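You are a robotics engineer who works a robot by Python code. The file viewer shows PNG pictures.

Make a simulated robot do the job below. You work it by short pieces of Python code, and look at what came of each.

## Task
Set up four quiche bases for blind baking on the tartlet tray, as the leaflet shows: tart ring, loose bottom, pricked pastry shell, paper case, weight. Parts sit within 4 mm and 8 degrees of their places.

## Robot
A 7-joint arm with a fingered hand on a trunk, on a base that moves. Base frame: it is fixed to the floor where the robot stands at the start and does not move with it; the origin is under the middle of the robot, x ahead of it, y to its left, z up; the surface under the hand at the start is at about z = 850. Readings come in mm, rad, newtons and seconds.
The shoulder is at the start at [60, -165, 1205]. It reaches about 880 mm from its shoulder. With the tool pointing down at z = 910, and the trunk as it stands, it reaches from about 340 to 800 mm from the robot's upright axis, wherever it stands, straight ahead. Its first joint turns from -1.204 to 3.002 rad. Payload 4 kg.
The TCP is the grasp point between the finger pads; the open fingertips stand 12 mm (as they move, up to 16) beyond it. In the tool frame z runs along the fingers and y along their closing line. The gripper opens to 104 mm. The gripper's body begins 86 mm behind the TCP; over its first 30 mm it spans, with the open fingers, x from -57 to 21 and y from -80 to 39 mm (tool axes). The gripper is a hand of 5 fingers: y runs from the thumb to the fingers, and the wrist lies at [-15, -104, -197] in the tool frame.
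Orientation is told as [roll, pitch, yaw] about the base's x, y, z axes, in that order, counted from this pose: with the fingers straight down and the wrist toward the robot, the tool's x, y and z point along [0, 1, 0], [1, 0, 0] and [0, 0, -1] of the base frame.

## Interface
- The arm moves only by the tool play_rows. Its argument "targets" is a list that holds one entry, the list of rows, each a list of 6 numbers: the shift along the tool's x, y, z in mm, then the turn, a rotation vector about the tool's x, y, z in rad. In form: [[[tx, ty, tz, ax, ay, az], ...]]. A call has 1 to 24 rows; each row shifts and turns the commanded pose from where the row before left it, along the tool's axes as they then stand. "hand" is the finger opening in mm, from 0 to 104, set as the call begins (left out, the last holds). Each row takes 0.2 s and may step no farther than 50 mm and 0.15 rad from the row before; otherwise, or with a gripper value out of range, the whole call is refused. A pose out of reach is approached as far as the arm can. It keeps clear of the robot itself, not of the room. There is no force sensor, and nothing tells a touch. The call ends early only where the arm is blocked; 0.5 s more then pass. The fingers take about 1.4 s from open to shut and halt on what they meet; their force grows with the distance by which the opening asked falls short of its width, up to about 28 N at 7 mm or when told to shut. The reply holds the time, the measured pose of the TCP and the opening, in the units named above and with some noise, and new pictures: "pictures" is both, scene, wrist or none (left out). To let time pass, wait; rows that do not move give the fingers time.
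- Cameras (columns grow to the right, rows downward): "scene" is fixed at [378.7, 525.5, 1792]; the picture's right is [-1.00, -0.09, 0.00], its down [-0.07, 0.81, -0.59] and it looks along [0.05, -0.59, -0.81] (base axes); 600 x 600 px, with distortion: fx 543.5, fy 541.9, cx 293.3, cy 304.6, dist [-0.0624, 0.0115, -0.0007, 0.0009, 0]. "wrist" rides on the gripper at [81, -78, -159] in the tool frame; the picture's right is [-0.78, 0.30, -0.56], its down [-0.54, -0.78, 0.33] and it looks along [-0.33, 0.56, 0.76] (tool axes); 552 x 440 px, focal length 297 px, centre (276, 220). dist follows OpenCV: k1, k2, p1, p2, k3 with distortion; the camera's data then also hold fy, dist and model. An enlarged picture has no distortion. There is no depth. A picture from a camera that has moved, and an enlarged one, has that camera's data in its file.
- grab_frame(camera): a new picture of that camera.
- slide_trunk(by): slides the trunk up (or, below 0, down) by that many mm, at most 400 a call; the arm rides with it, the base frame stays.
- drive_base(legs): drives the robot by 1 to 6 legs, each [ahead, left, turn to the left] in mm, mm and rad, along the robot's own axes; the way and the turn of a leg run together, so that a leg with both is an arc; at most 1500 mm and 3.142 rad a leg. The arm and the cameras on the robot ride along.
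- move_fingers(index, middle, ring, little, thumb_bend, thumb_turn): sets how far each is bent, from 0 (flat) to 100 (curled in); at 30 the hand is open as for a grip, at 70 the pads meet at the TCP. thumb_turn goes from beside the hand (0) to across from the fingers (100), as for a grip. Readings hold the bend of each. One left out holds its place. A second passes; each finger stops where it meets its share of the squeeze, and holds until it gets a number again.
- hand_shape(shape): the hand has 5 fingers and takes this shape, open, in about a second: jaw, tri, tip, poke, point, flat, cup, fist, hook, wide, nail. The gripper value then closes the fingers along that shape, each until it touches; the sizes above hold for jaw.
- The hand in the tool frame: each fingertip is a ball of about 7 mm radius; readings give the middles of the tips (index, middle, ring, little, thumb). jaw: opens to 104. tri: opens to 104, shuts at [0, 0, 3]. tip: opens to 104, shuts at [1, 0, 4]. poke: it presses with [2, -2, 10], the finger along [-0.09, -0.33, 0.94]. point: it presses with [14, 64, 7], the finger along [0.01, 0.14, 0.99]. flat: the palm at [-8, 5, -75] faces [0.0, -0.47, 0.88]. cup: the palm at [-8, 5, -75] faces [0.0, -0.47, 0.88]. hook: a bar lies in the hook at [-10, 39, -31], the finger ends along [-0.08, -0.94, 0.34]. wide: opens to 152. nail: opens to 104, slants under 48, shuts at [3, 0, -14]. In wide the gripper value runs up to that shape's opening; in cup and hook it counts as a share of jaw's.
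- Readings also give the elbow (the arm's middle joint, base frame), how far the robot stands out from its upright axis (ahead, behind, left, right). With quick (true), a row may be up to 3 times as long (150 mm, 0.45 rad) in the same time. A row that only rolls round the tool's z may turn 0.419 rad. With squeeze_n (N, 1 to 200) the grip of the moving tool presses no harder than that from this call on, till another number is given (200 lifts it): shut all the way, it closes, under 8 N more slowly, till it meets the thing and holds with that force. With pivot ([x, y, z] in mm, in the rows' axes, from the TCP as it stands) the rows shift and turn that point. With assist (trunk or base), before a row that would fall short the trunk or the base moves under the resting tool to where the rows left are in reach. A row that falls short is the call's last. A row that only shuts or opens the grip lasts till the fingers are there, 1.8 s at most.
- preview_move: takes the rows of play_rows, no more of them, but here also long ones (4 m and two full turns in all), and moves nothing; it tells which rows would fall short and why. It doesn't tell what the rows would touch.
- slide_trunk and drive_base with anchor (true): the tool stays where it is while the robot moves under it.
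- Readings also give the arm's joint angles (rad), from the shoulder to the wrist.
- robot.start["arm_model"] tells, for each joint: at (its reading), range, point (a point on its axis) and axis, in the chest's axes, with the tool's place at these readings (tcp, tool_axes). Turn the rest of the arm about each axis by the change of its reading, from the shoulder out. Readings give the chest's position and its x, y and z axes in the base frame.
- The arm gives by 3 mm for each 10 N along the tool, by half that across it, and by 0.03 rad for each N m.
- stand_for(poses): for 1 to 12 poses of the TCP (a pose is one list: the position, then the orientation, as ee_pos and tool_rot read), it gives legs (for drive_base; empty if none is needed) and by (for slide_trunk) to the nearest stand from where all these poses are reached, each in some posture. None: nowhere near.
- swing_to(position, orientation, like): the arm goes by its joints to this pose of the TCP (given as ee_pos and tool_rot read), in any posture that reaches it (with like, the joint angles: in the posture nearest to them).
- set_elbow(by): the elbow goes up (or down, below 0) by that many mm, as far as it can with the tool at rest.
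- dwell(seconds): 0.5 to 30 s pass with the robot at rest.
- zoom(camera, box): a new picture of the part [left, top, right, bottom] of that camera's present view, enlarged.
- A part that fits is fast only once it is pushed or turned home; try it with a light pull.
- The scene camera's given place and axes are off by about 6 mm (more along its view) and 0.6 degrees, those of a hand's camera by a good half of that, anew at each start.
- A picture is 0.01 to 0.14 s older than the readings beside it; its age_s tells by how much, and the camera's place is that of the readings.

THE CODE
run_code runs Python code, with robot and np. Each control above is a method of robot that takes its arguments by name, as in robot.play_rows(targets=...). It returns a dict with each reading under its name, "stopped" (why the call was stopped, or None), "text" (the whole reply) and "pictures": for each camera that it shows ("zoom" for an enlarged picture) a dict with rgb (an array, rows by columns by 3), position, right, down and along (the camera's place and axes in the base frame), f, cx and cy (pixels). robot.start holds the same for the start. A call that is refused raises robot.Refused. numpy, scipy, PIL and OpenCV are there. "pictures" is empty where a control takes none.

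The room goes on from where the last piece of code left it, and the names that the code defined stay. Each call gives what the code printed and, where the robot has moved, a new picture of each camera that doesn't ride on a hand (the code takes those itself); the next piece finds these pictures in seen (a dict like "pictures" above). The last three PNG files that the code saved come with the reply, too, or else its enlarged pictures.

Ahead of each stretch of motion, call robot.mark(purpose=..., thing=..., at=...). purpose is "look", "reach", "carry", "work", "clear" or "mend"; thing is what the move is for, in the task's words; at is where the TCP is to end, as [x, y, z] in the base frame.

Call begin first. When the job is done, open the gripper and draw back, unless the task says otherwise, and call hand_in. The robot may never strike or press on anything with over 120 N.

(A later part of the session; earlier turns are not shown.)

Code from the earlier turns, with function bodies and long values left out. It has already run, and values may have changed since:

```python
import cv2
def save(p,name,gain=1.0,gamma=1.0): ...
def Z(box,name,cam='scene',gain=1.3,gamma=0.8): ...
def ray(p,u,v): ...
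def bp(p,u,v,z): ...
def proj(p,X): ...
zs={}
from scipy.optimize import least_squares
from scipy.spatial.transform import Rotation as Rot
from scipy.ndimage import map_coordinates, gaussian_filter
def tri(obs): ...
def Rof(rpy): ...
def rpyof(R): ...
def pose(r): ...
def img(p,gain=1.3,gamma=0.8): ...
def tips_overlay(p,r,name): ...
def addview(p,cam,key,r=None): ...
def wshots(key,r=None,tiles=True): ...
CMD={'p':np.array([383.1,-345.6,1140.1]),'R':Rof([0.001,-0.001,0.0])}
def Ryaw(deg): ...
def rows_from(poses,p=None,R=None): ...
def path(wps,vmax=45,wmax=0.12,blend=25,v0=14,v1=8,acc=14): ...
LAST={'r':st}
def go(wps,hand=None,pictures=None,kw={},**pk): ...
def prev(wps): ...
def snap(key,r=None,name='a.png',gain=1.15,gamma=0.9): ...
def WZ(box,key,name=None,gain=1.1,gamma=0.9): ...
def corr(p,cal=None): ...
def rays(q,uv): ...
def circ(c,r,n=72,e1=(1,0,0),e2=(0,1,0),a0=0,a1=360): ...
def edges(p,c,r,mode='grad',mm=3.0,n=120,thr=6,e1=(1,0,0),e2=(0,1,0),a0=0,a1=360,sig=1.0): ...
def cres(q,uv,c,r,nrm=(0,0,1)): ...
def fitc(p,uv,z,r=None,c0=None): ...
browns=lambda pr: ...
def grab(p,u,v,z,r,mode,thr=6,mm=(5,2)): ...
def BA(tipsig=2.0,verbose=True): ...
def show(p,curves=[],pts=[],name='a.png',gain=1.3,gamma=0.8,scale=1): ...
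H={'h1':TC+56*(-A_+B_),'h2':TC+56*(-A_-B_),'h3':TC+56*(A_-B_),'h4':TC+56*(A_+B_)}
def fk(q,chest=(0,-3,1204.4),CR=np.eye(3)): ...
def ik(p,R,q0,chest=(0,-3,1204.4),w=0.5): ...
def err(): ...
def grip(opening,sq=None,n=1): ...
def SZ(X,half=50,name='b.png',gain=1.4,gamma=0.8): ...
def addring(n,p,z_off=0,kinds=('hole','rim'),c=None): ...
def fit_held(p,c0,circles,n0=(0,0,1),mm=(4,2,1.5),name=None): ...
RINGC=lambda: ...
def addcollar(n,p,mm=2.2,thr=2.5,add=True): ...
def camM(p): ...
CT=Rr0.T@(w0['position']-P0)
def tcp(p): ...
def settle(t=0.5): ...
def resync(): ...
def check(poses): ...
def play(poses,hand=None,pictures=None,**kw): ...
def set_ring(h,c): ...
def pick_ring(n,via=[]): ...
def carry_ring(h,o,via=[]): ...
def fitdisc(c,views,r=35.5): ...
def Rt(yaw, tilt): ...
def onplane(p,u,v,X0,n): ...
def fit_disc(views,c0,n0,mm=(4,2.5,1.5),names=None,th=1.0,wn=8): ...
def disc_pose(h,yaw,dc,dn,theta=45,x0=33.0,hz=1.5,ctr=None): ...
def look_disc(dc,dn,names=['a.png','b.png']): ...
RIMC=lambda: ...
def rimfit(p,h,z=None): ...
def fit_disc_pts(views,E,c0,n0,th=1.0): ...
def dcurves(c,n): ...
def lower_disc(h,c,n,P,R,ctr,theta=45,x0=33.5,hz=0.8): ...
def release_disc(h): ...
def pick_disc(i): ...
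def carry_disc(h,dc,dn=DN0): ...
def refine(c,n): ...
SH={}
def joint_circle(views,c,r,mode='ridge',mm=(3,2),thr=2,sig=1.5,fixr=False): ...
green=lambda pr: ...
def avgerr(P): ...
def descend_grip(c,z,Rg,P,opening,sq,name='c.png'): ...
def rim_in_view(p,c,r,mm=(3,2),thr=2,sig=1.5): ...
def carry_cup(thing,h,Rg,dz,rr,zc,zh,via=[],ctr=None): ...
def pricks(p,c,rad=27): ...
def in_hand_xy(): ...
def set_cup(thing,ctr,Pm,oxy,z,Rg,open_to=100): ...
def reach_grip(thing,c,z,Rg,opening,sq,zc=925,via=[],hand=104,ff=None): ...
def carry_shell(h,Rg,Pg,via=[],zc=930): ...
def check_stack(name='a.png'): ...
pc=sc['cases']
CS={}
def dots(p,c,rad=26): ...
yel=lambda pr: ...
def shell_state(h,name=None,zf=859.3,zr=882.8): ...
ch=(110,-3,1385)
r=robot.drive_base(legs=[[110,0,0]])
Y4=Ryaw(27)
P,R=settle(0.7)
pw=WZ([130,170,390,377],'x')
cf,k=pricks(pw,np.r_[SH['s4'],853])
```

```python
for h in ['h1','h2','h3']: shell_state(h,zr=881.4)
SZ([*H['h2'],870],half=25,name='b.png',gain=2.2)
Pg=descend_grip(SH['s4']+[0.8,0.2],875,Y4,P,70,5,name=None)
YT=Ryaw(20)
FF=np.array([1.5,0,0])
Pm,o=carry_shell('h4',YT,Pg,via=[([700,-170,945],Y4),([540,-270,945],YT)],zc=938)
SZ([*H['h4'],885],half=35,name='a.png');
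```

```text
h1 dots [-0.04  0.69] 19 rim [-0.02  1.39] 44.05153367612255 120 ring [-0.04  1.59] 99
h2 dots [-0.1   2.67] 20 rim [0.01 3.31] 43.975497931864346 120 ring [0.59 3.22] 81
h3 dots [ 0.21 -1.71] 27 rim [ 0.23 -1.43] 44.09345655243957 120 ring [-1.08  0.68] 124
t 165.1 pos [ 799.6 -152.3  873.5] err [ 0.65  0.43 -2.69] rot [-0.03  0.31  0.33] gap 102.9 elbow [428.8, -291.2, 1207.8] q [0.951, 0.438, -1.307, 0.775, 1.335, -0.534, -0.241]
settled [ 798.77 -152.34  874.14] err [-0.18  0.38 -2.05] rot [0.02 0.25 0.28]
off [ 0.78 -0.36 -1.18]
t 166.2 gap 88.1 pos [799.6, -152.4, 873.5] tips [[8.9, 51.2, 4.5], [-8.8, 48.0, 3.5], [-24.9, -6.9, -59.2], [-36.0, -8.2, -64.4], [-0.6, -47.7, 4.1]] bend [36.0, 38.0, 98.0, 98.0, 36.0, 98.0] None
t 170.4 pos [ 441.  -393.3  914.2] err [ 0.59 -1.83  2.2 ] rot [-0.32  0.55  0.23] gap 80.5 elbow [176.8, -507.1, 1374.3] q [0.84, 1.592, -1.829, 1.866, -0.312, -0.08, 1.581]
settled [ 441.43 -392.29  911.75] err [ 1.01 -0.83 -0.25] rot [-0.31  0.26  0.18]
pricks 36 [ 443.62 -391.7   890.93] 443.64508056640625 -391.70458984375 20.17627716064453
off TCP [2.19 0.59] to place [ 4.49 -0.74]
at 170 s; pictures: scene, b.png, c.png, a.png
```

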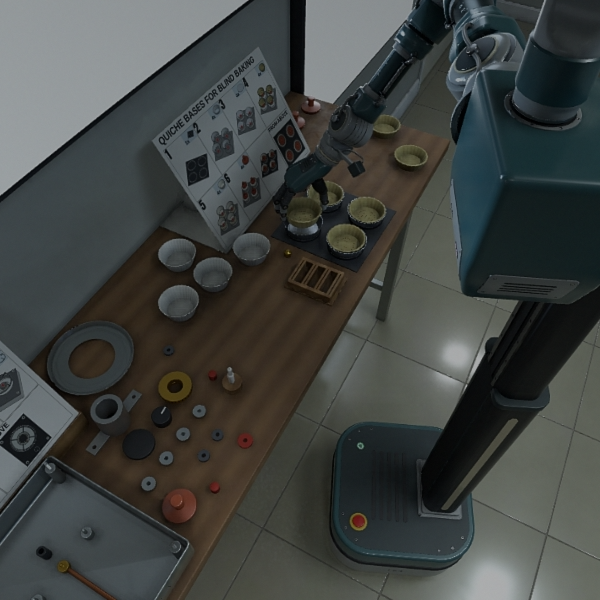

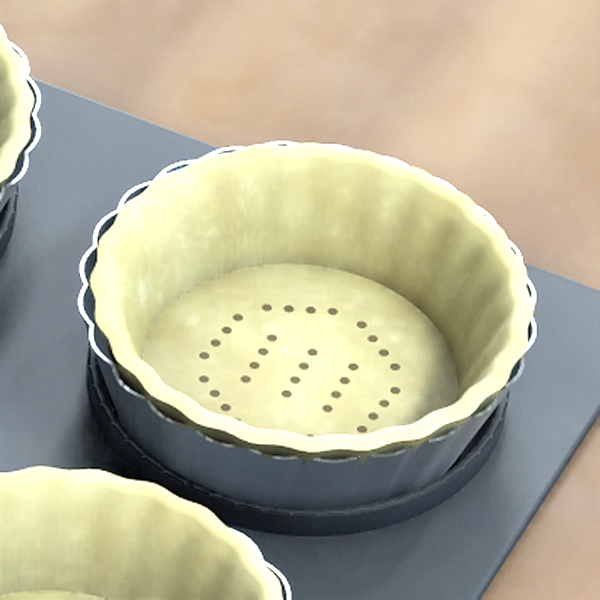

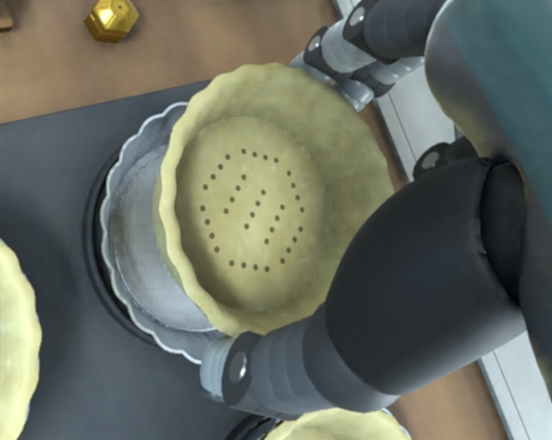

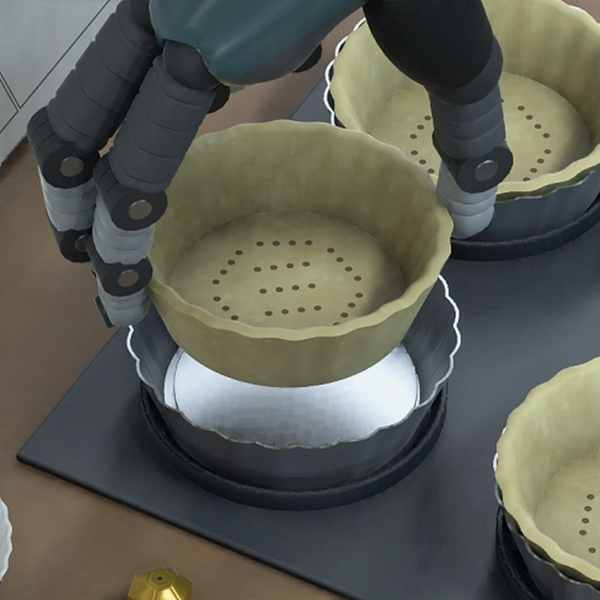

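```python
def dots3d(Pm,o,zf):
    ps=SZ([*(Pm[:2]+o),zf+12],half=25,name=None); d,k=dots(ps,np.r_[Pm[:2]+o,zf]); 
    A=(np.array(corr(ps)['position']),np.r_[d,zf]); P,R=settle(0); B=(Pm+R@CT,np.r_[Pm[:2]+o,zf])
    M=np.zeros((3,3));b=np.zeros(3)
    for o_,x_ in (A,B):
        dd=(x_-o_)/np.linalg.norm(x_-o_); N=np.eye(3)-np.outer(dd,dd); M+=N;b+=N@o_
    X=np.linalg.solve(M,b); print('scene',d,k,'wrist',Pm[:2]+o,'3d',X); return X
X=dots3d(Pm,o,Pm[2]+853-Pg[2])
ctr=H['h4']+[0.4,-0.6]
ps,pw=set_cup('pricked pastry shell',ctr,Pm,X[:2]-Pm[:2],891.3,YT)
cf,k=pricks(pw,np.r_[ctr,859]); print(cf[:2]-H['h4'])
```

```text
settled [ 441.43 -392.29  911.75] err [ 1.01 -0.83 -0.25] rot [-0.31  0.26  0.18]
scene [ 441.09 -393.36] 20 wrist [ 443.41 -392.2 ] 3d [ 441.29 -391.11  894.9 ]
t 172.4 pos [ 440.1 -392.3  891.8] err [ 2.16 -0.58  1.47] rot [0.12 0.17 0.17] gap 81.5 elbow [188.7, -506.1, 1361.7] q [0.757, 1.538, -1.798, 1.806, -0.953, -0.103, 2.225]
settled [ 438.94 -391.57  891.  ] err [1.   0.15 0.68] rot [0.36 0.06 0.15]
t 173.9 gap 96.5 pos [439.2, -392.8, 891.9] tips [[8.0, 52.7, 4.9], [-9.2, 56.8, 4.1], [-24.2, -6.8, -56.5], [-36.9, -7.5, -63.7], [-0.2, -57.7, 1.8]] bend [33.0, 31.0, 96.0, 98.0, 34.0, 98.0] None
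pricks 36 [ 438.58 -392.99  859.  ] 438.6351013183594 -393.0089416503906 19.83721351623535
[ 0.16 -2.23]
at 174 s; pictures: scene, a.png, b.png, c.png
```

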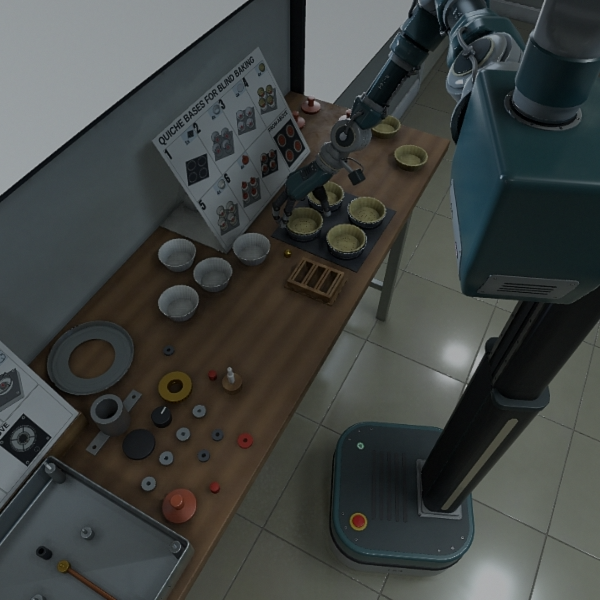

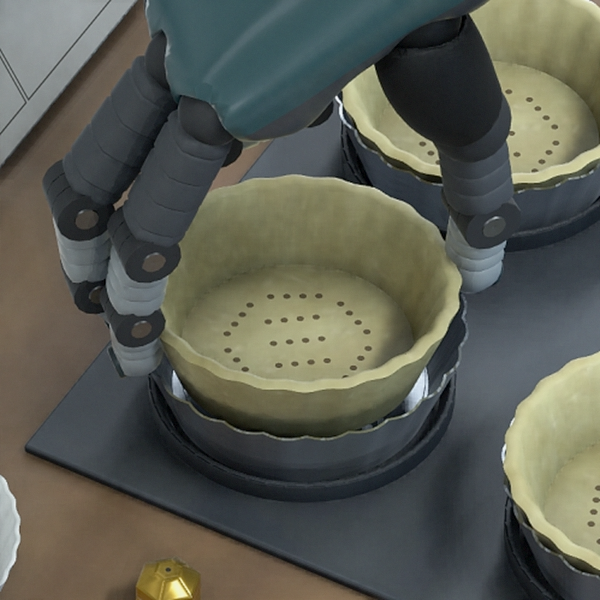

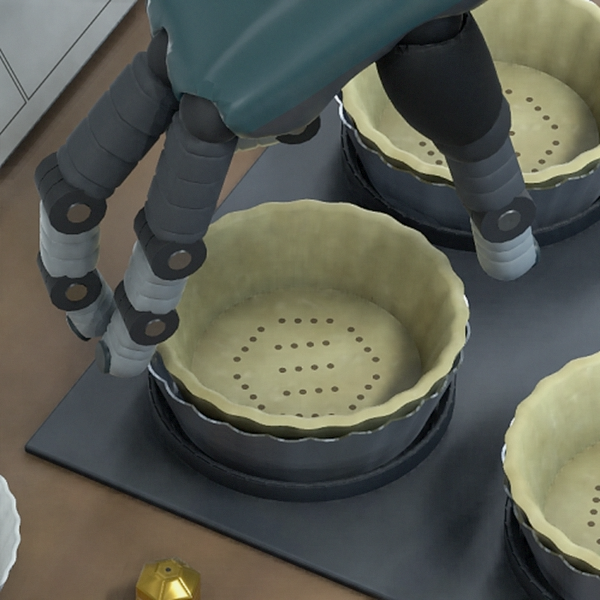

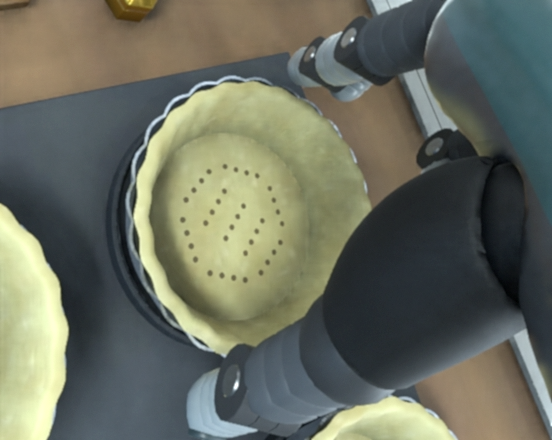

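```python
white=lambda pr: -pr[:,2]
for n in CS:
    c,rr=joint_circle([pc,zs['w_cases']],CS[n][:3],41.6,mode=white,mm=(2.5,1.5),thr=12,sig=0.8); CS[n]=np.r_[c,rr]
show(pc,[circ(v[:3],v[3],40) for v in CS.values()],name='a.png',gain=1.1,scale=1.5)
```

```text
[ 548.34 -298.95  882.17] 42.248456978995996 [120, 120]
[ 621.51 -215.94  882.27] 42.31602623651335 [120, 120]
[ 712.13 -265.34  882.38] 42.37931809224311 [118, 117]
[ 678.83 -131.65  882.41] 42.31593127388893 [120, 120]
at 174 s; pictures: a.png
```

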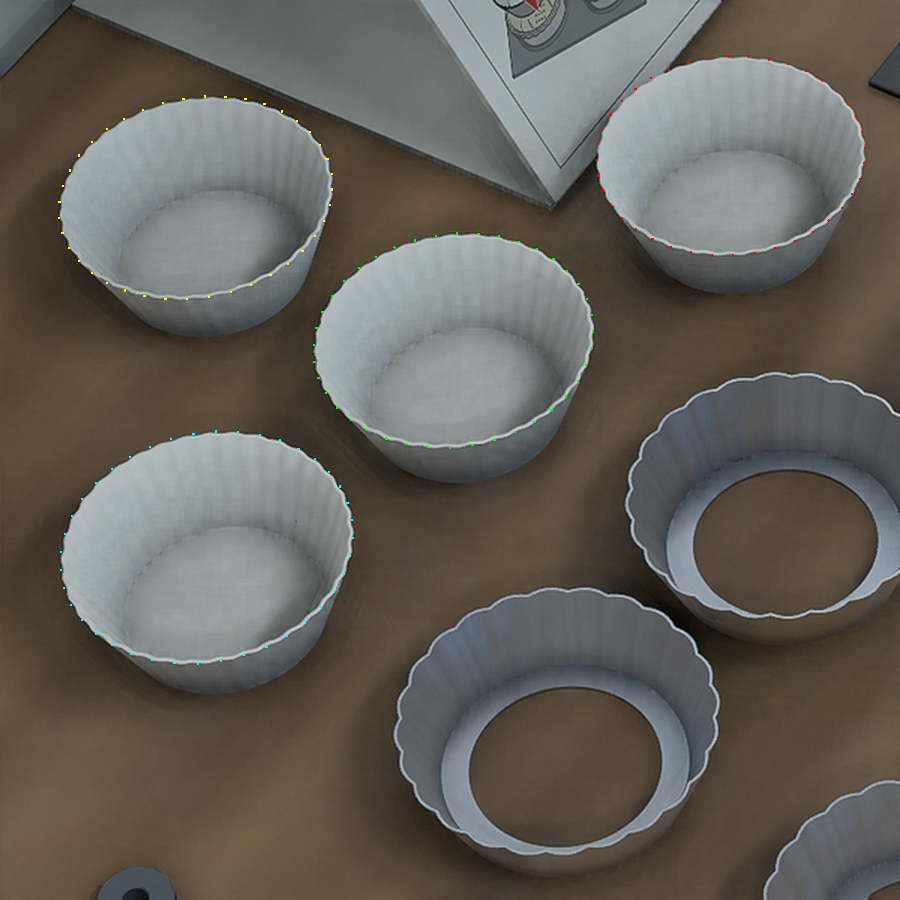

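```python
CZ=882.3; CRR=42.3
YC=Ryaw(-5)
Pg=reach_grip('paper case',CS['c4'][:2],880.5,YC,65,3,zc=928,via=[([540,-270,935],Ryaw(8))],ff=np.array([0,0,0.8]))
def case_pose(P,dz,Pm,name='c.png'):
    pw=WZ([150,180,390,395],'x'); c=P+[0,0,dz]
    for m in (3.5,2):
        e=edges(pw,c,CRR,'grad',m,thr=14,sig=0.8); x,res=fitc(pw,e,c[2],r=CRR,c0=c); c[:2]=x
    o=c-P; ps=SZ(c-[0,0,10],half=30,name=None); cs=Pm+o
    for m in (3.5,2):
        e2=edges(ps,cs,CRR,'grad',m,thr=14,sig=0.8); x,res2=fitc(ps,e2,cs[2],r=CRR,c0=cs); cs[:2]=x
    print('wrist',Pm+o,(res<0.8).sum(),'scene',cs,(res2<0.8).sum(),'off TCP',o)
    show(pw,[circ(c,CRR,50)],name=name,gain=0.9,gamma=1.2,scale=1.2); show(ps,[circ(cs,CRR,50)],name='a.png',gain=1.1,scale=1.2)
    return o[:2],cs[:2]-Pm[:2]
def carry_case(ctr,Rg,Pg,via=[],zc=942,ff=(1.5,0)):
    a=CMD['p'].copy(); R1=CMD['R'].copy(); robot.mark(purpose='carry',thing='paper case',at=[*ctr,893])
    t=ctr+ff
    go([([a[0],a[1],zc],R1)]+via+[([*t,zc],Rg),([*t,918],Rg)],blend=20,v0=7,v1=5,acc=11)
    P,R=settle(0.7); Pm=(P+pose(LAST['r'])[0])/2
    return (Pm,)+case_pose(P,CZ-Pg[2],Pm)
SC={'h1':H['h1']+[0,0.7],'h2':H['h2']+[0,2.7],'h3':H['h3']+[0.2,-1.5],'h4':H['h4']+[0.2,-2.0]}
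shell_state('h4',zr=881.4)
Pm,ow,os_=carry_case(SC['h2'],Ryaw(-72),Pg,via=[([480,-270,948],Ryaw(-35))])
```

```text
t 178.1 pos [ 677.5 -131.8  879.7] err [-1.33 -0.15 -1.6 ] rot [-0.27  0.19  0.59] gap 96.6 elbow [366.4, -355.1, 1185.2] q [0.749, 0.658, -1.321, 1.52, 0.295, -0.976, 1.244]
settled [ 678.01 -131.1   879.82] err [-0.82  0.56 -1.48] rot [-0.26  0.08  0.47]
off [-0.12  1.09 -0.74]
t 179.8 gap 77.8 pos [677.6, -131.4, 879.9] tips [[9.1, 45.7, 4.0], [-9.2, 46.7, 4.2], [-24.8, -7.4, -59.0], [-35.7, -7.7, -65.2], [0.2, -46.1, 2.8]] bend [40.0, 39.0, 97.0, 99.0, 40.0, 99.0] None
h4 dots [-0.91 -2.47] 27 rim [-0.96 -1.98] 44.083845539526806 120 ring [0.12 0.29] 126
t 184.2 pos [ 291.7 -447.2  921.5] err [-0.32 -2.74  3.5 ] rot [-0.03  0.47  0.15] gap 75.7 elbow [171.4, -506.5, 1387.6] q [0.147, 1.634, -1.445, 2.213, 0.049, -1.194, 2.71]
settled [ 292.37 -447.34  918.63] err [ 0.35 -2.89  0.63] rot [-0.29  0.41  0.15]
wrist [ 291.41 -448.78  922.6 ] 61 scene [ 290.55 -450.17  922.6 ] 61 off TCP [-0.62 -1.5   2.54]
at 184 s; pictures: scene, c.png, a.png
```

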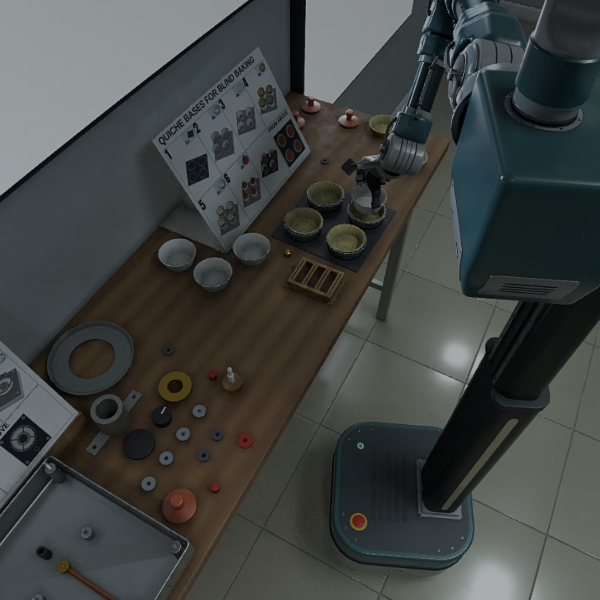

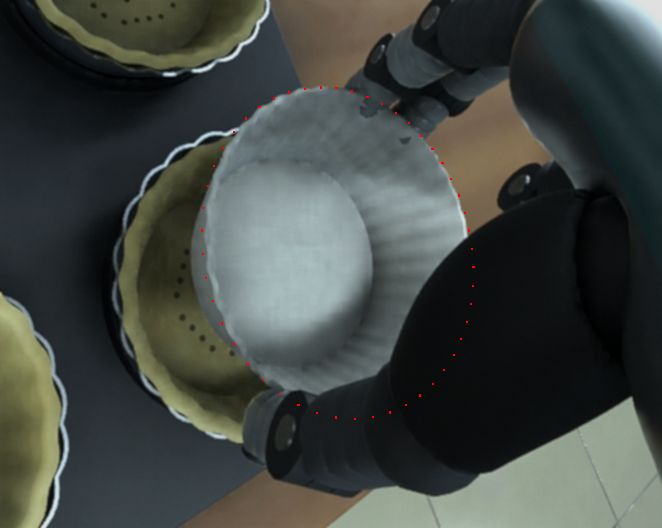

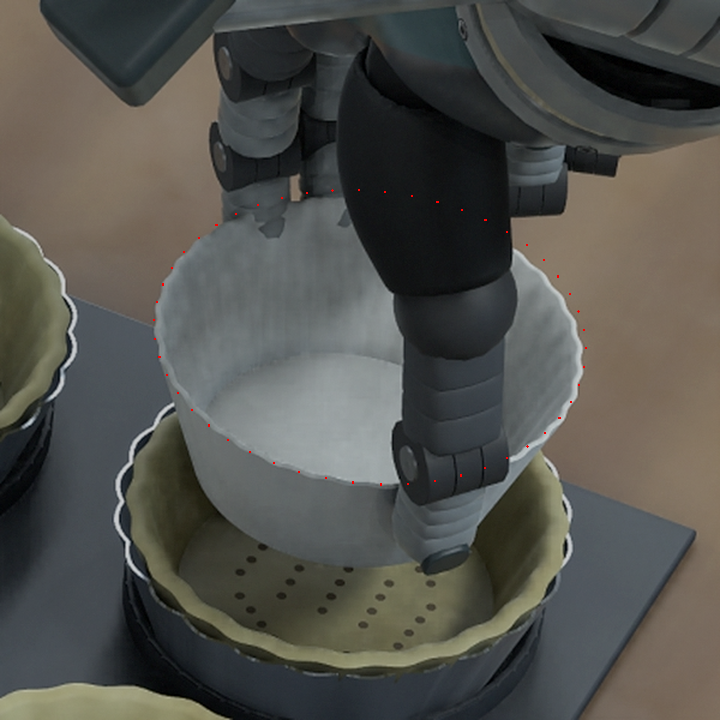

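```python
def basis(n):
    e1=np.cross([0,1,0],n); e1/=np.linalg.norm(e1); return e1,np.cross(n,e1)
def fit_case(views,c0,n0=(0,0,1),mm=(4,2.5,1.5,1.2),names=('a.png','c.png')):
    c=np.array(c0,float); n=np.array(n0,float); circles=[(0,41.8,'ridge',2.0),(-31.3,29.3,'grad',3)]
    for m in mm:
        e1,e2=basis(n)
        E=[[edges(p,c+dz*n,r,mode,m,thr=thr,e1=e1,e2=e2,sig=1.0) for dz,r,mode,thr in circles] for p in views]
        def nn(x): v=n+x[3]*e1/50+x[4]*e2/50; return v/np.linalg.norm(v)
        f=lambda x: np.concatenate([cres(corr(p),e,x[:3]+ci[0]*nn(x),ci[1],nn(x))*(1 if ci[0]==0 else 0.5) for p,EE in zip(views,E) for e,ci in zip(EE,circles) if len(e)]+[0.1*x[3:],0.1*(x[:3]-c)])
        o=least_squares(f,np.r_[c,0,0],loss='cauchy',f_scale=0.4); c,n=o.x[:3],nn(o.x)
    e1,e2=basis(n)
    for p,nm in zip(views,names): show(p,[circ(c+ci[0]*n,ci[1],50,e1,e2) for ci in circles],name=nm,gain=1.0,gamma=1.0,scale=1.3)
    print('rim',c,'tilt',np.degrees(n[:2]),'foot',c-32.3*n); return c,n
P,R=settle(0); pw=WZ([150,180,390,395],'x'); ps=SZ(Pm-[0,0,8],half=30,name=None)
c,n=fit_case([ps,pw],Pm+[0,-1,1.5],Rot.from_rotvec(R[:,0]*np.radians(0)).apply([0,0,1]))
print('in tool',R.T@(c-Pm),R.T@n)
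```

```text
settled [ 292.37 -447.34  918.63] err [ 0.35 -2.89  0.63] rot [-0.29  0.41  0.15]
rim [ 290.84 -450.38  919.55] tilt [-1.45  0.42] foot [ 291.66 -450.61  887.26]
in tool [-2.1   2.58  0.53] [-0.03 -0.01 -1.  ]
at 184 s; pictures: a.png, c.png
```

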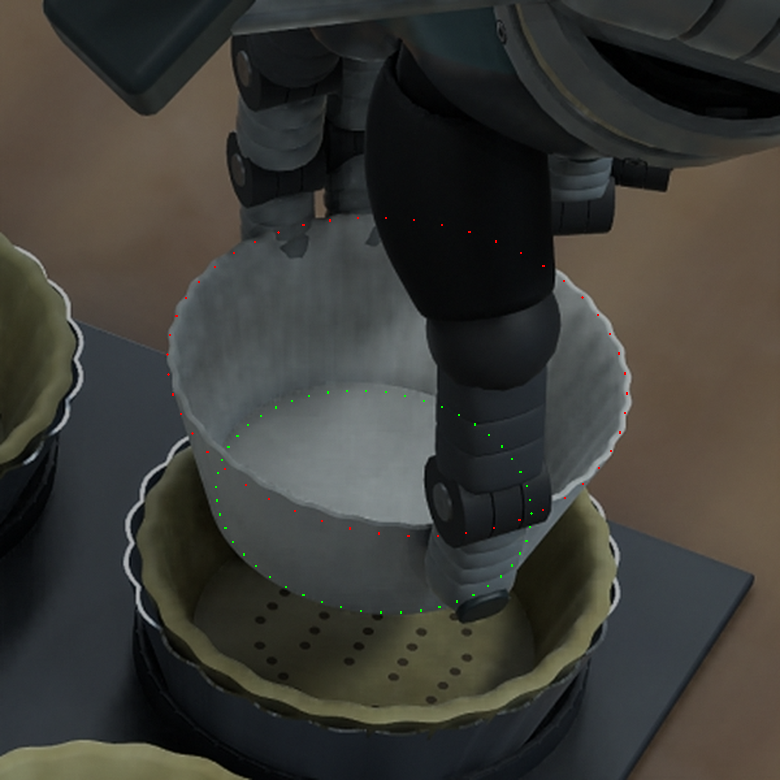

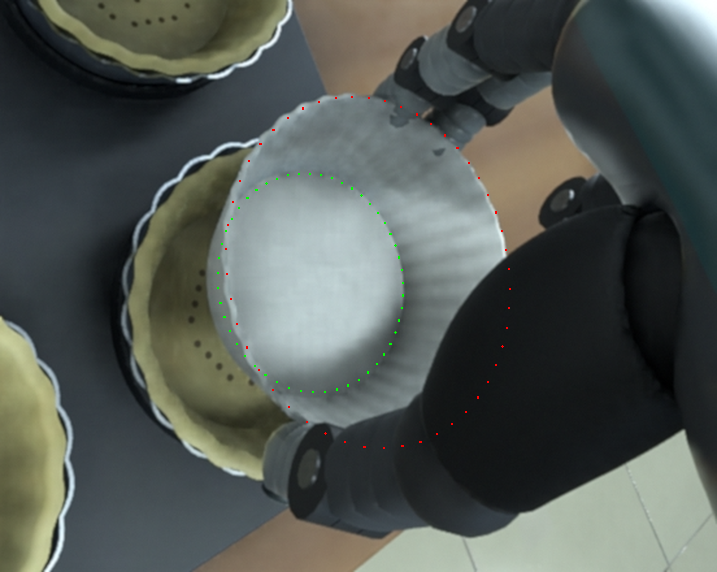

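```python
def fit_case_pts(views,E,c0):
    circles=[(0,41.8),(-31.3,29.3)]
    def nn(x): v=np.array([x[3]/50,x[4]/50,1]); return v/np.linalg.norm(v)
    f=lambda x: np.concatenate([cres(corr(p),e,x[:3]+ci[0]*nn(x),ci[1],nn(x)) for p,EE in zip(views,E) for e,ci in zip(EE,circles) if len(e)])
    o=least_squares(f,np.r_[c0,0,0]); c,n=o.x[:3],nn(o.x); print('rim',c,'tilt',np.degrees(n[:2]),'foot',c-32.3*n,'rms',o.fun.std()); return c,n
E=[[np.array([(168,355),(175,315),(205,270),(240,243),(320,218),(360,214),(560,270),(600,305),(626,360),(630,395),(617,445),(585,485),(560,499),(425,526),(380,523),(320,510),(260,483),(210,445),(180,405)])/1.3,
np.array([(226,442),(260,412),(320,389),(375,383),(430,392)])/1.3],
[np.array([(226,260),(231,212),(250,158),(285,114),(325,97),(365,96),(465,152),(492,200),(505,250),(230,305),(245,350),(275,393),(305,418)])/1.3,
np.array([(403,290),(392,238),(362,194),(325,175),(285,173),(250,190),(395,338),(362,380)])/1.3]]
c,n=fit_case_pts([ps,pw],E,c); print('in tool',R.T@(c-Pm),R.T@n,'target',SC['h2'])
e1,e2=basis(n); show(ps,[circ(c,41.8,50,e1,e2),circ(c-31.3*n,29.3,50,e1,e2)],name='a.png',gain=1,scale=1.3)
```

```text
rim [ 291.22 -448.9   922.55] tilt [-2.18 -0.01] foot [ 292.45 -448.89  890.28] rms 0.6807060929063992
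in tool [-1.3   1.3  -2.47] [-0.04 -0.01 -1.  ] target [ 290.52 -444.46]
at 184 s; pictures: a.png
```

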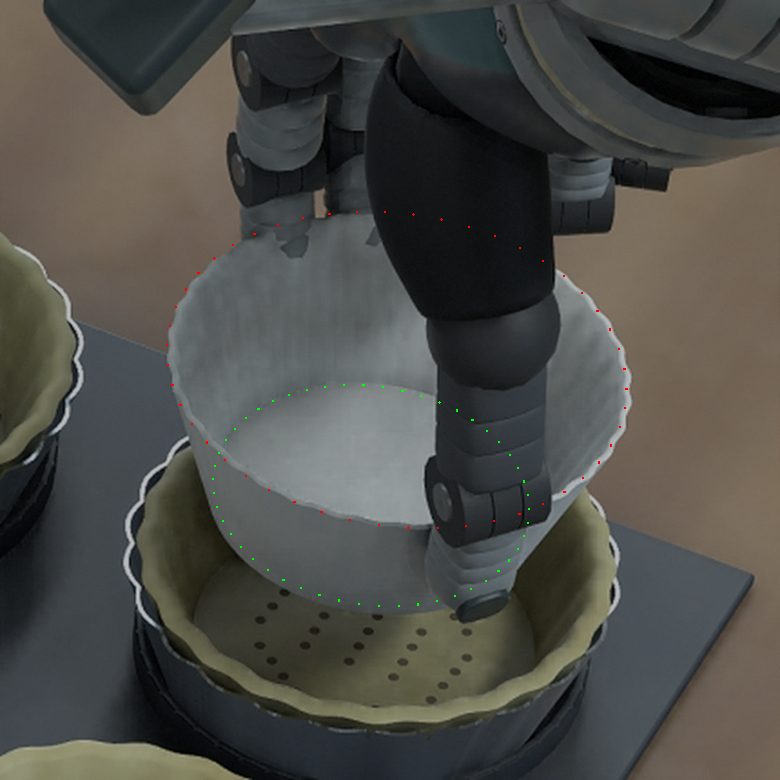

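```python
YH2=Ryaw(-72)
foot=c-25*n
ps,pw=set_cup('paper case',SC['h2']+[0,-0.3],Pm,foot[:2]-Pm[:2],893,YH2,open_to=104)
P,R=settle(0.1)
```

```text
t 185.3 pos [ 290.4 -443.5  893. ] err [ 0.04 -3.18  2.06] rot [-0.03  0.47  0.15] gap 75.7 elbow [177.2, -501.9, 1360.3] q [0.133, 1.55, -1.454, 2.14, 0.023, -1.204, 2.724]
settled [ 289.49 -441.98  891.95] err [-0.87 -1.67  1.01] rot [-0.22  0.36  0.2 ]
t 187.0 gap 101.4 pos [290.8, -443.5, 892.9] tips [[8.3, 59.0, 2.8], [-9.3, 59.3, 4.6], [-25.0, -7.0, -55.7], [-37.4, -7.8, -63.3], [0.8, -60.1, 1.7]] bend [31.0, 30.0, 95.0, 97.0, 30.0, 97.0] None
settled [ 289.9  -442.    891.79] err [-0.46 -1.68  0.85] rot [-0.19  0.35  0.2 ]
at 187 s; pictures: scene, a.png, b.png, c.png
```

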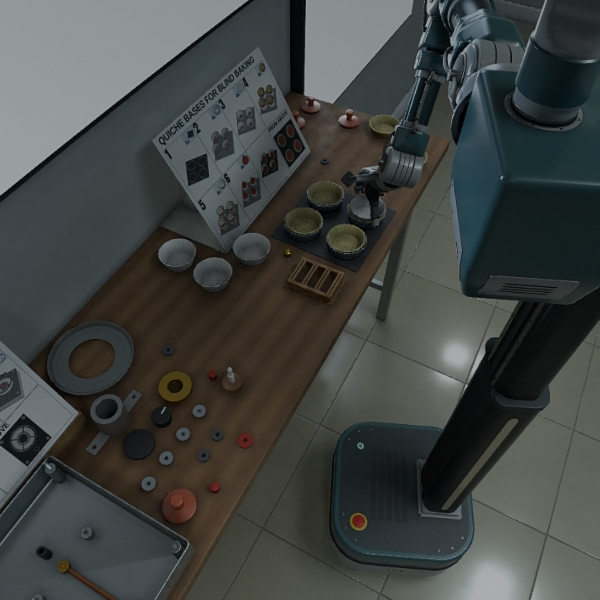

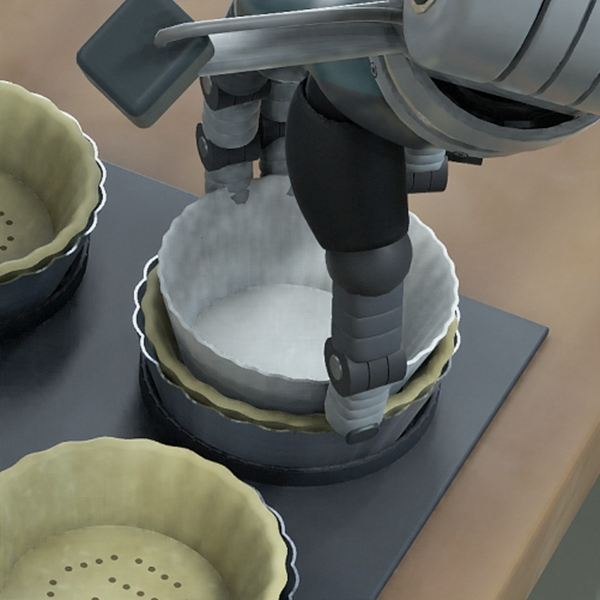

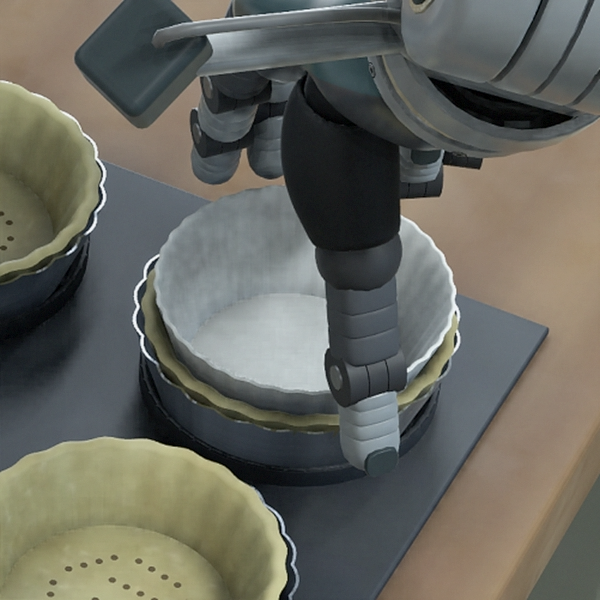

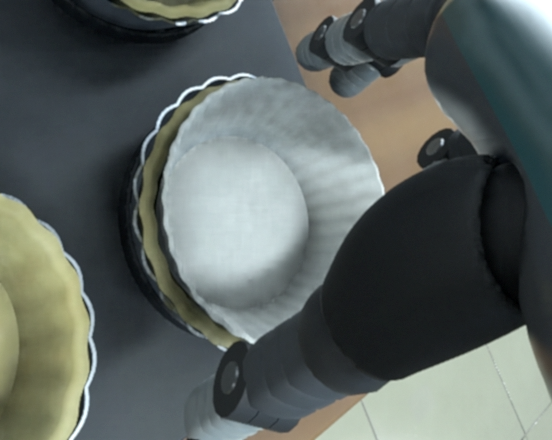

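```python
robot.mark(purpose='mend',thing='tart ring',at=[*H['h2'],876])
Pm=(P+pose(LAST['r'])[0])/2
t=CMD['p']+np.r_[H['h2']+[0.6,3.0],876.5]-Pm
go([(t,YH2)],vmax=8,v0=5,v1=3,acc=3)
P,R=settle(0.2)
grip(75,sq=4)
ps=SZ([*H['h2'],875],half=30,name='a.png')
def ring_off(h):
    p=SZ([*H[h],875],half=25,name=None)
    e2=edges(p,[*H[h],879.6],45.05,'ridge',4,thr=12,a0=-20,a1=200,n=160); x2,res2=fitc(p,e2,879.6,r=45.05,c0=H[h]); print(h,'ring',x2-H[h],(res2<1).sum()); return x2-H[h]
d=ring_off('h2')
```

```text
t 188.2 pos [ 290.6 -444.4  876.8] err [-0.52 -2.68  1.71] rot [-0.03  0.47  0.15] gap 101.4 elbow [175.6, -503.7, 1347.3] q [0.127, 1.506, -1.454, 2.087, 0.016, -1.194, 2.726]
settled [ 291.66 -443.6   875.77] err [ 0.53 -1.88  0.68] rot [-0.29  0.35  0.12]
t 189.3 gap 84.5 pos [290.7, -444.4, 876.7] tips [[8.9, 49.9, 3.7], [-8.7, 48.7, 3.7], [-25.4, -6.7, -58.3], [-36.4, -8.1, -64.1], [-0.6, -51.5, 2.7]] bend [37.0, 38.0, 97.0, 98.0, 37.0, 98.0] None
h2 ring [-0.36  3.21] 97
at 189 s; pictures: scene, a.png
```

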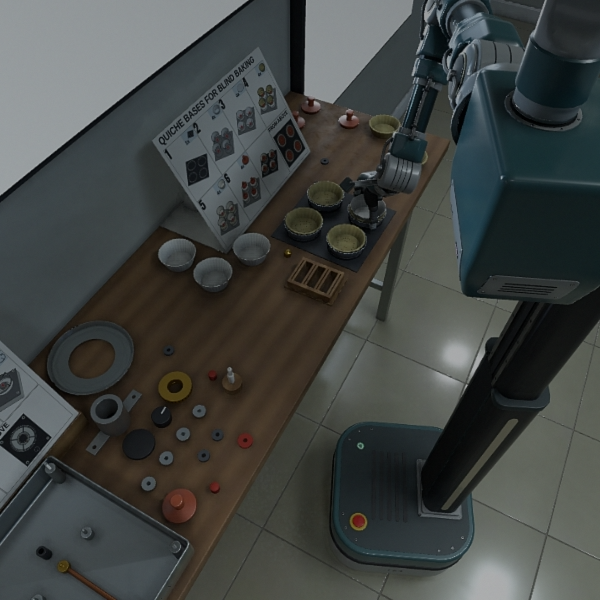

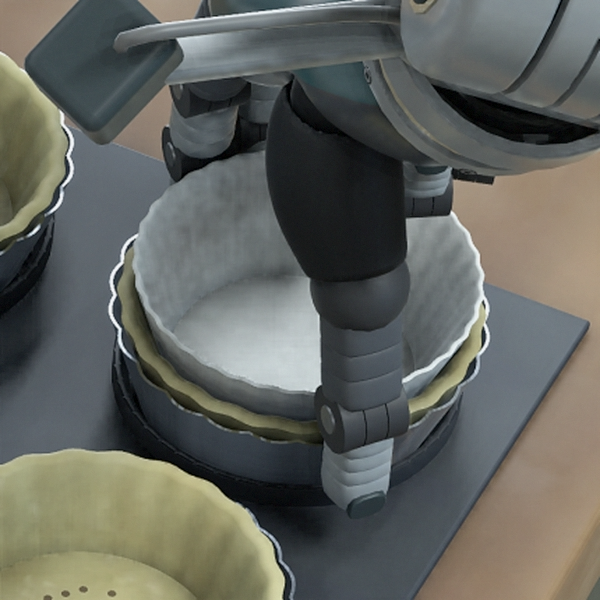

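```python
a=CMD['p'].copy(); s=np.array([1.0,-2.8,0])
play([(a+s/2,YH2),(a+s,YH2)])
settle(0.3); ring_off('h2')
robot.mark(purpose='clear',thing='tart ring',at=[*H['h2'],935])
grip(104); ring_off('h2'); SZ([*H['h2'],875],half=30,name='a.png');
```

```text
t 190.0 pos [ 292.6 -446.6  876.1] err [ 0.48 -2.08  1.01] rot [-0.03  0.47  0.15] gap 83.5 elbow [180.6, -501.4, 1346.8] q [0.127, 1.508, -1.452, 2.08, 0.017, -1.185, 2.724]
settled [ 291.95 -446.32  875.79] err [-0.18 -1.8   0.7 ] rot [-0.18  0.38  0.15]
h2 ring [0.13 2.27] 100
t 195.2 gap 98.6 pos [292.5, -446.7, 876.3] tips [[9.2, 58.7, 2.4], [-8.9, 59.8, 3.7], [-23.8, -6.9, -55.3], [-36.7, -7.2, -61.5], [-0.7, -60.7, 1.5]] bend [30.0, 30.0, 95.0, 96.0, 34.0, 97.0] None
h2 ring [0.21 1.89] 98
at 195 s; pictures: scene, a.png
```

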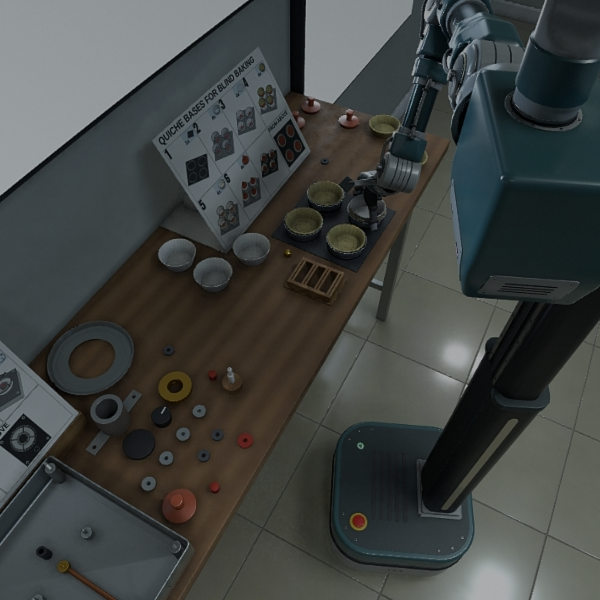

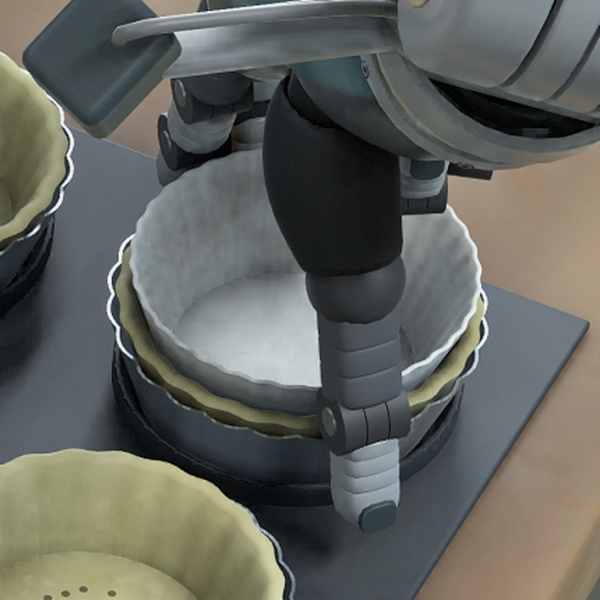

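```python
YP=Ryaw(-45)
Pg=reach_grip('paper case',CS['c2'][:2],880.5,Ryaw(10),65,3,zc=932,via=[([470,-300,940],Ryaw(-25))],ff=np.array([0.8,0,1.2]))
ctr=H['h3']+[0.1,-1.0]
Pm,ow,os_=carry_case(ctr,YP,Pg,via=[([480,-275,945],Ryaw(-18))],ff=(0,2))
```

```text
t 200.0 pos [ 622.  -215.4  882.8] err [-0.31  0.54  1.1 ] rot [-0.13  0.38  0.26] gap 98.6 elbow [306.1, -432.6, 1232.7] q [0.696, 0.967, -1.353, 1.672, 0.421, -0.663, 0.986]
settled [ 622.11 -215.38  880.95] err [-0.21  0.56 -0.75] rot [0.01 0.29 0.18]
off [-0.45 -0.62  1.38]
t 201.1 gap 78.7 pos [622.1, -215.2, 882.8] tips [[9.0, 48.0, 4.4], [-8.7, 47.9, 4.5], [-23.9, -7.5, -58.1], [-36.0, -8.3, -65.4], [-0.2, -45.6, 2.6]] bend [39.0, 39.0, 97.0, 98.0, 41.0, 99.0] None
t 204.4 pos [ 335.6 -346.2  919.7] err [-0.73 -2.31  1.7 ] rot [0.12 0.04 0.31] gap 78.9 elbow [178.9, -502.5, 1336.9] q [0.136, 1.485, -1.405, 2.316, -0.185, -1.279, 2.363]
settled [ 336.39 -345.64  919.02] err [ 0.06 -1.76  1.02] rot [ 0.   -0.09  0.21]
wrist [ 336.67 -347.81  919.78] 60 scene [ 336.82 -348.55  919.78] 60 off TCP [ 0.68 -1.89  0.42]
at 204 s; pictures: scene, c.png, a.png
```

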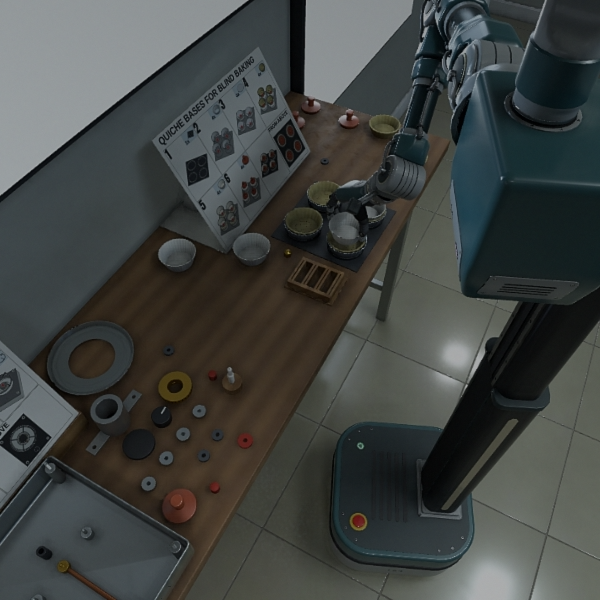

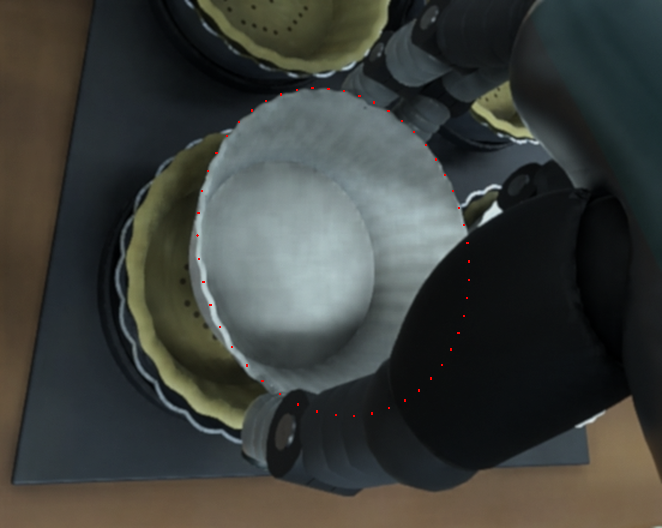

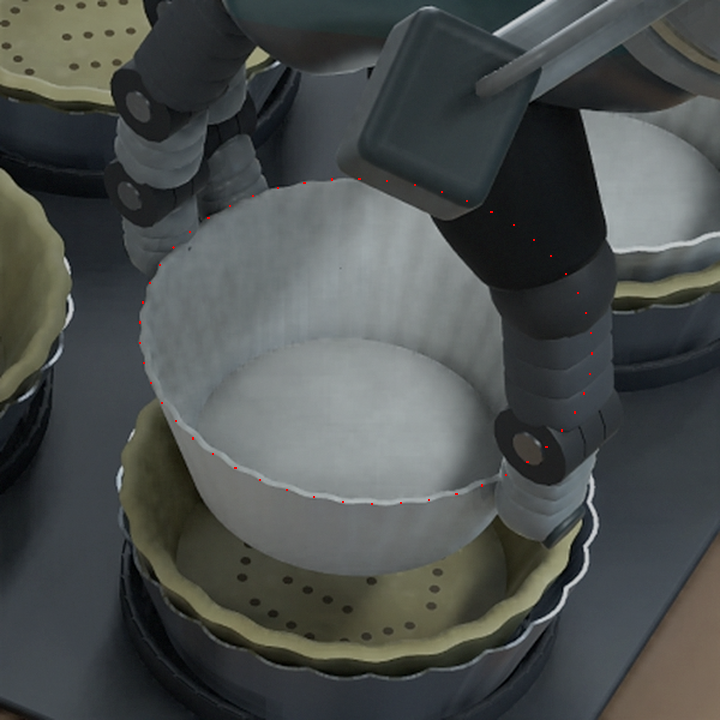

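```python
ps,pw=set_cup('paper case',ctr,Pm,(ow+os_)/2,893,YP,open_to=100)
save(ps,'b.png',1.3,0.85)
Pg=reach_grip('paper case',CS['c3'][:2],880.5,Ryaw(0),65,3,zc=930,via=[([540,-255,938],Ryaw(-20))],ff=np.array([0.5,-0.3,0.5]))
ctr=H['h1']+[0,0.4]
Pm,ow,os_=carry_case(ctr,YP,Pg,via=[([600,-245,945],Ryaw(-10)),([470,-330,945],Ryaw(-28))],ff=(0,2))
```

```text
t 206.3 pos [ 336.8 -342.7  891.9] err [ 0.89 -1.11  0.26] rot [0.12 0.04 0.31] gap 77.6 elbow [181.6, -495.9, 1311.8] q [0.119, 1.41, -1.41, 2.238, -0.213, -1.276, 2.372]
settled [ 336.17 -343.59  892.59] err [ 0.26 -1.99  0.95] rot [-0.08 -0.14  0.23]
t 211.5 gap 95.4 pos [337.2, -342.7, 891.5] tips [[9.3, 56.2, 4.8], [-8.8, 57.3, 4.0], [-24.6, -7.7, -55.0], [-35.7, -8.7, -62.2], [-0.2, -57.2, 2.0]] bend [32.0, 31.0, 95.0, 96.0, 35.0, 98.0] None
t 215.6 pos [ 712.8 -265.2  879.4] err [ 0.17  0.44 -1.6 ] rot [-0.06  0.34  0.17] gap 103.7 elbow [351.3, -403.2, 1225.8] q [0.826, 0.836, -1.349, 1.318, 0.621, -0.621, 0.883]
settled [ 715.21 -266.97  880.5 ] err [ 2.58 -1.34 -0.5 ] rot [0.02 0.21 0.13]
off [ 0.75 -1.88 -0.54]
t 216.7 gap 75.9 pos [712.0, -266.4, 879.4] tips [[10.0, 45.5, 3.9], [-9.4, 44.8, 4.0], [-25.1, -6.9, -57.9], [-36.2, -8.0, -64.7], [-0.4, -45.4, 3.3]] bend [41.0, 41.0, 97.0, 98.0, 41.0, 99.0] None
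t 220.3 pos [ 392.7 -492.1  919.8] err [ 0.14 -1.61  1.8 ] rot [0.04 0.45 0.31] gap 74.8 elbow [171.1, -504.8, 1395.4] q [0.276, 1.658, -1.381, 1.974, -0.016, -0.759, 2.274]
settled [ 393.09 -492.65  918.31] err [ 0.53 -2.16  0.31] rot [-0.14  0.25  0.24]
wrist [ 393.19 -493.32  921.41] 61 scene [ 392.85 -494.26  921.41] 52 off TCP [ 0.3  -0.95  2.35]
at 220 s; pictures: scene, b.png, c.png, a.png
```

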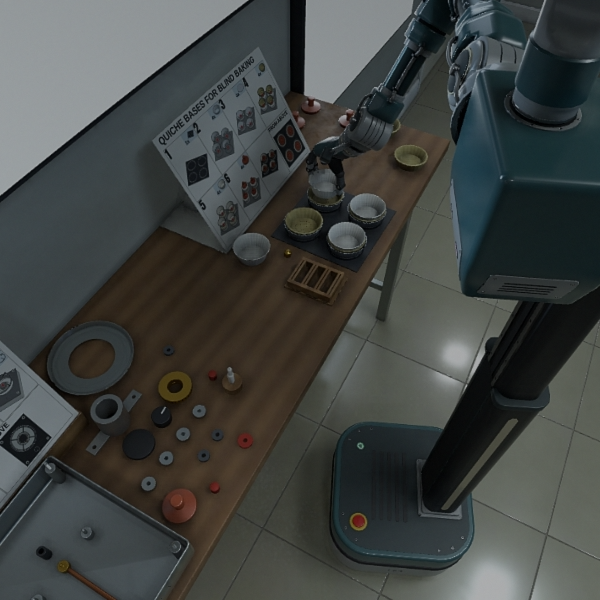

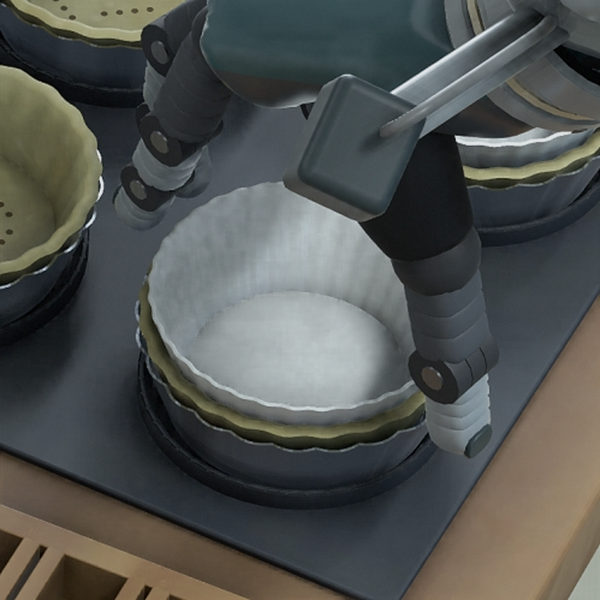

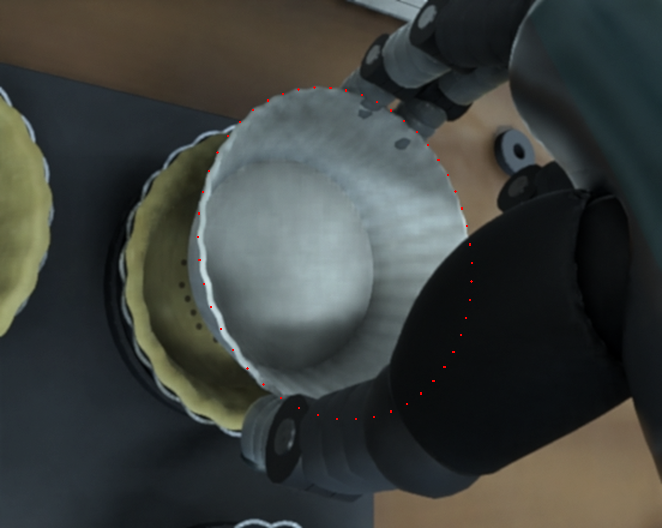

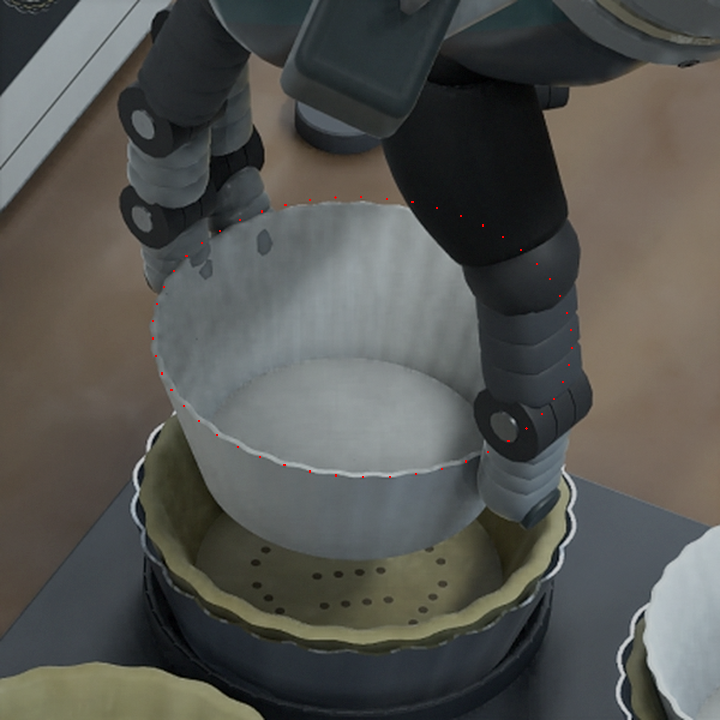

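```python
ps,pw=set_cup('paper case',ctr,Pm,(ow+os_)/2,893,YP,open_to=100)
save(ps,'b.png',1.3,0.85)
Pg=reach_grip('paper case',CS['c1'][:2],880.5,Ryaw(18),65,3,zc=930,via=[([465,-390,935],Ryaw(-12))],ff=np.array([0.0,0.3,0]))
ctr=H['h4']+[-0.5,-1.5]
Pm,ow,os_=carry_case(ctr,Ryaw(-5),Pg,via=[],ff=(-0.5,1.5))
```

```text
t 221.6 pos [ 392.2 -491.5  893.2] err [ 0.11 -2.31  1.26] rot [-0.08  0.4   0.37] gap 74.5 elbow [175.7, -505.7, 1372.5] q [0.262, 1.59, -1.395, 1.909, -0.061, -0.763, 2.306]
settled [ 392.45 -490.99  892.37] err [ 0.35 -1.81  0.43] rot [-0.12  0.18  0.26]
t 223.2 gap 99.3 pos [392.1, -491.7, 893.0] tips [[9.2, 55.9, 3.0], [-8.6, 56.6, 4.6], [-25.1, -7.0, -56.4], [-37.0, -9.0, -61.0], [-0.4, -57.9, 2.2]] bend [33.0, 32.0, 95.0, 96.0, 31.0, 97.0] None
t 226.8 pos [ 544.8 -298.8  882.5] err [-3.54 -0.15  2.  ] rot [0.07 0.14 0.22] gap 98.8 elbow [240.4, -478.6, 1280.2] q [0.555, 1.239, -1.34, 1.754, 0.469, -0.368, 0.826]
settled [ 547.55 -297.66  880.23] err [-0.79  1.   -0.27] rot [0.23 0.05 0.1 ]
off [-1.36  1.83  0.86]
t 227.9 gap 77.3 pos [545.2, -298.9, 882.6] tips [[8.6, 48.3, 3.7], [-8.8, 47.5, 3.6], [-23.9, -7.3, -59.1], [-35.5, -7.7, -64.9], [-0.4, -44.5, 3.0]] bend [38.0, 38.0, 97.0, 98.0, 42.0, 99.0] None
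t 231.1 pos [ 435.8 -392.8  919.1] err [-1.61 -2.03  1.1 ] rot [-0.27  0.25  0.19] gap 79.4 elbow [177.5, -505.2, 1377.1] q [0.335, 1.588, -1.37, 2.009, -0.225, -0.492, 1.843]
settled [ 438.16 -391.87  918.15] err [ 0.75 -1.11  0.15] rot [-0.25  0.05 -0.01]
wrist [ 438.81 -393.95  919.56] 59 scene [ 438.9  -393.55  919.56] 84 off TCP [ 1.83 -1.61  0.93]
at 231 s; pictures: scene, b.png, c.png, a.png
```

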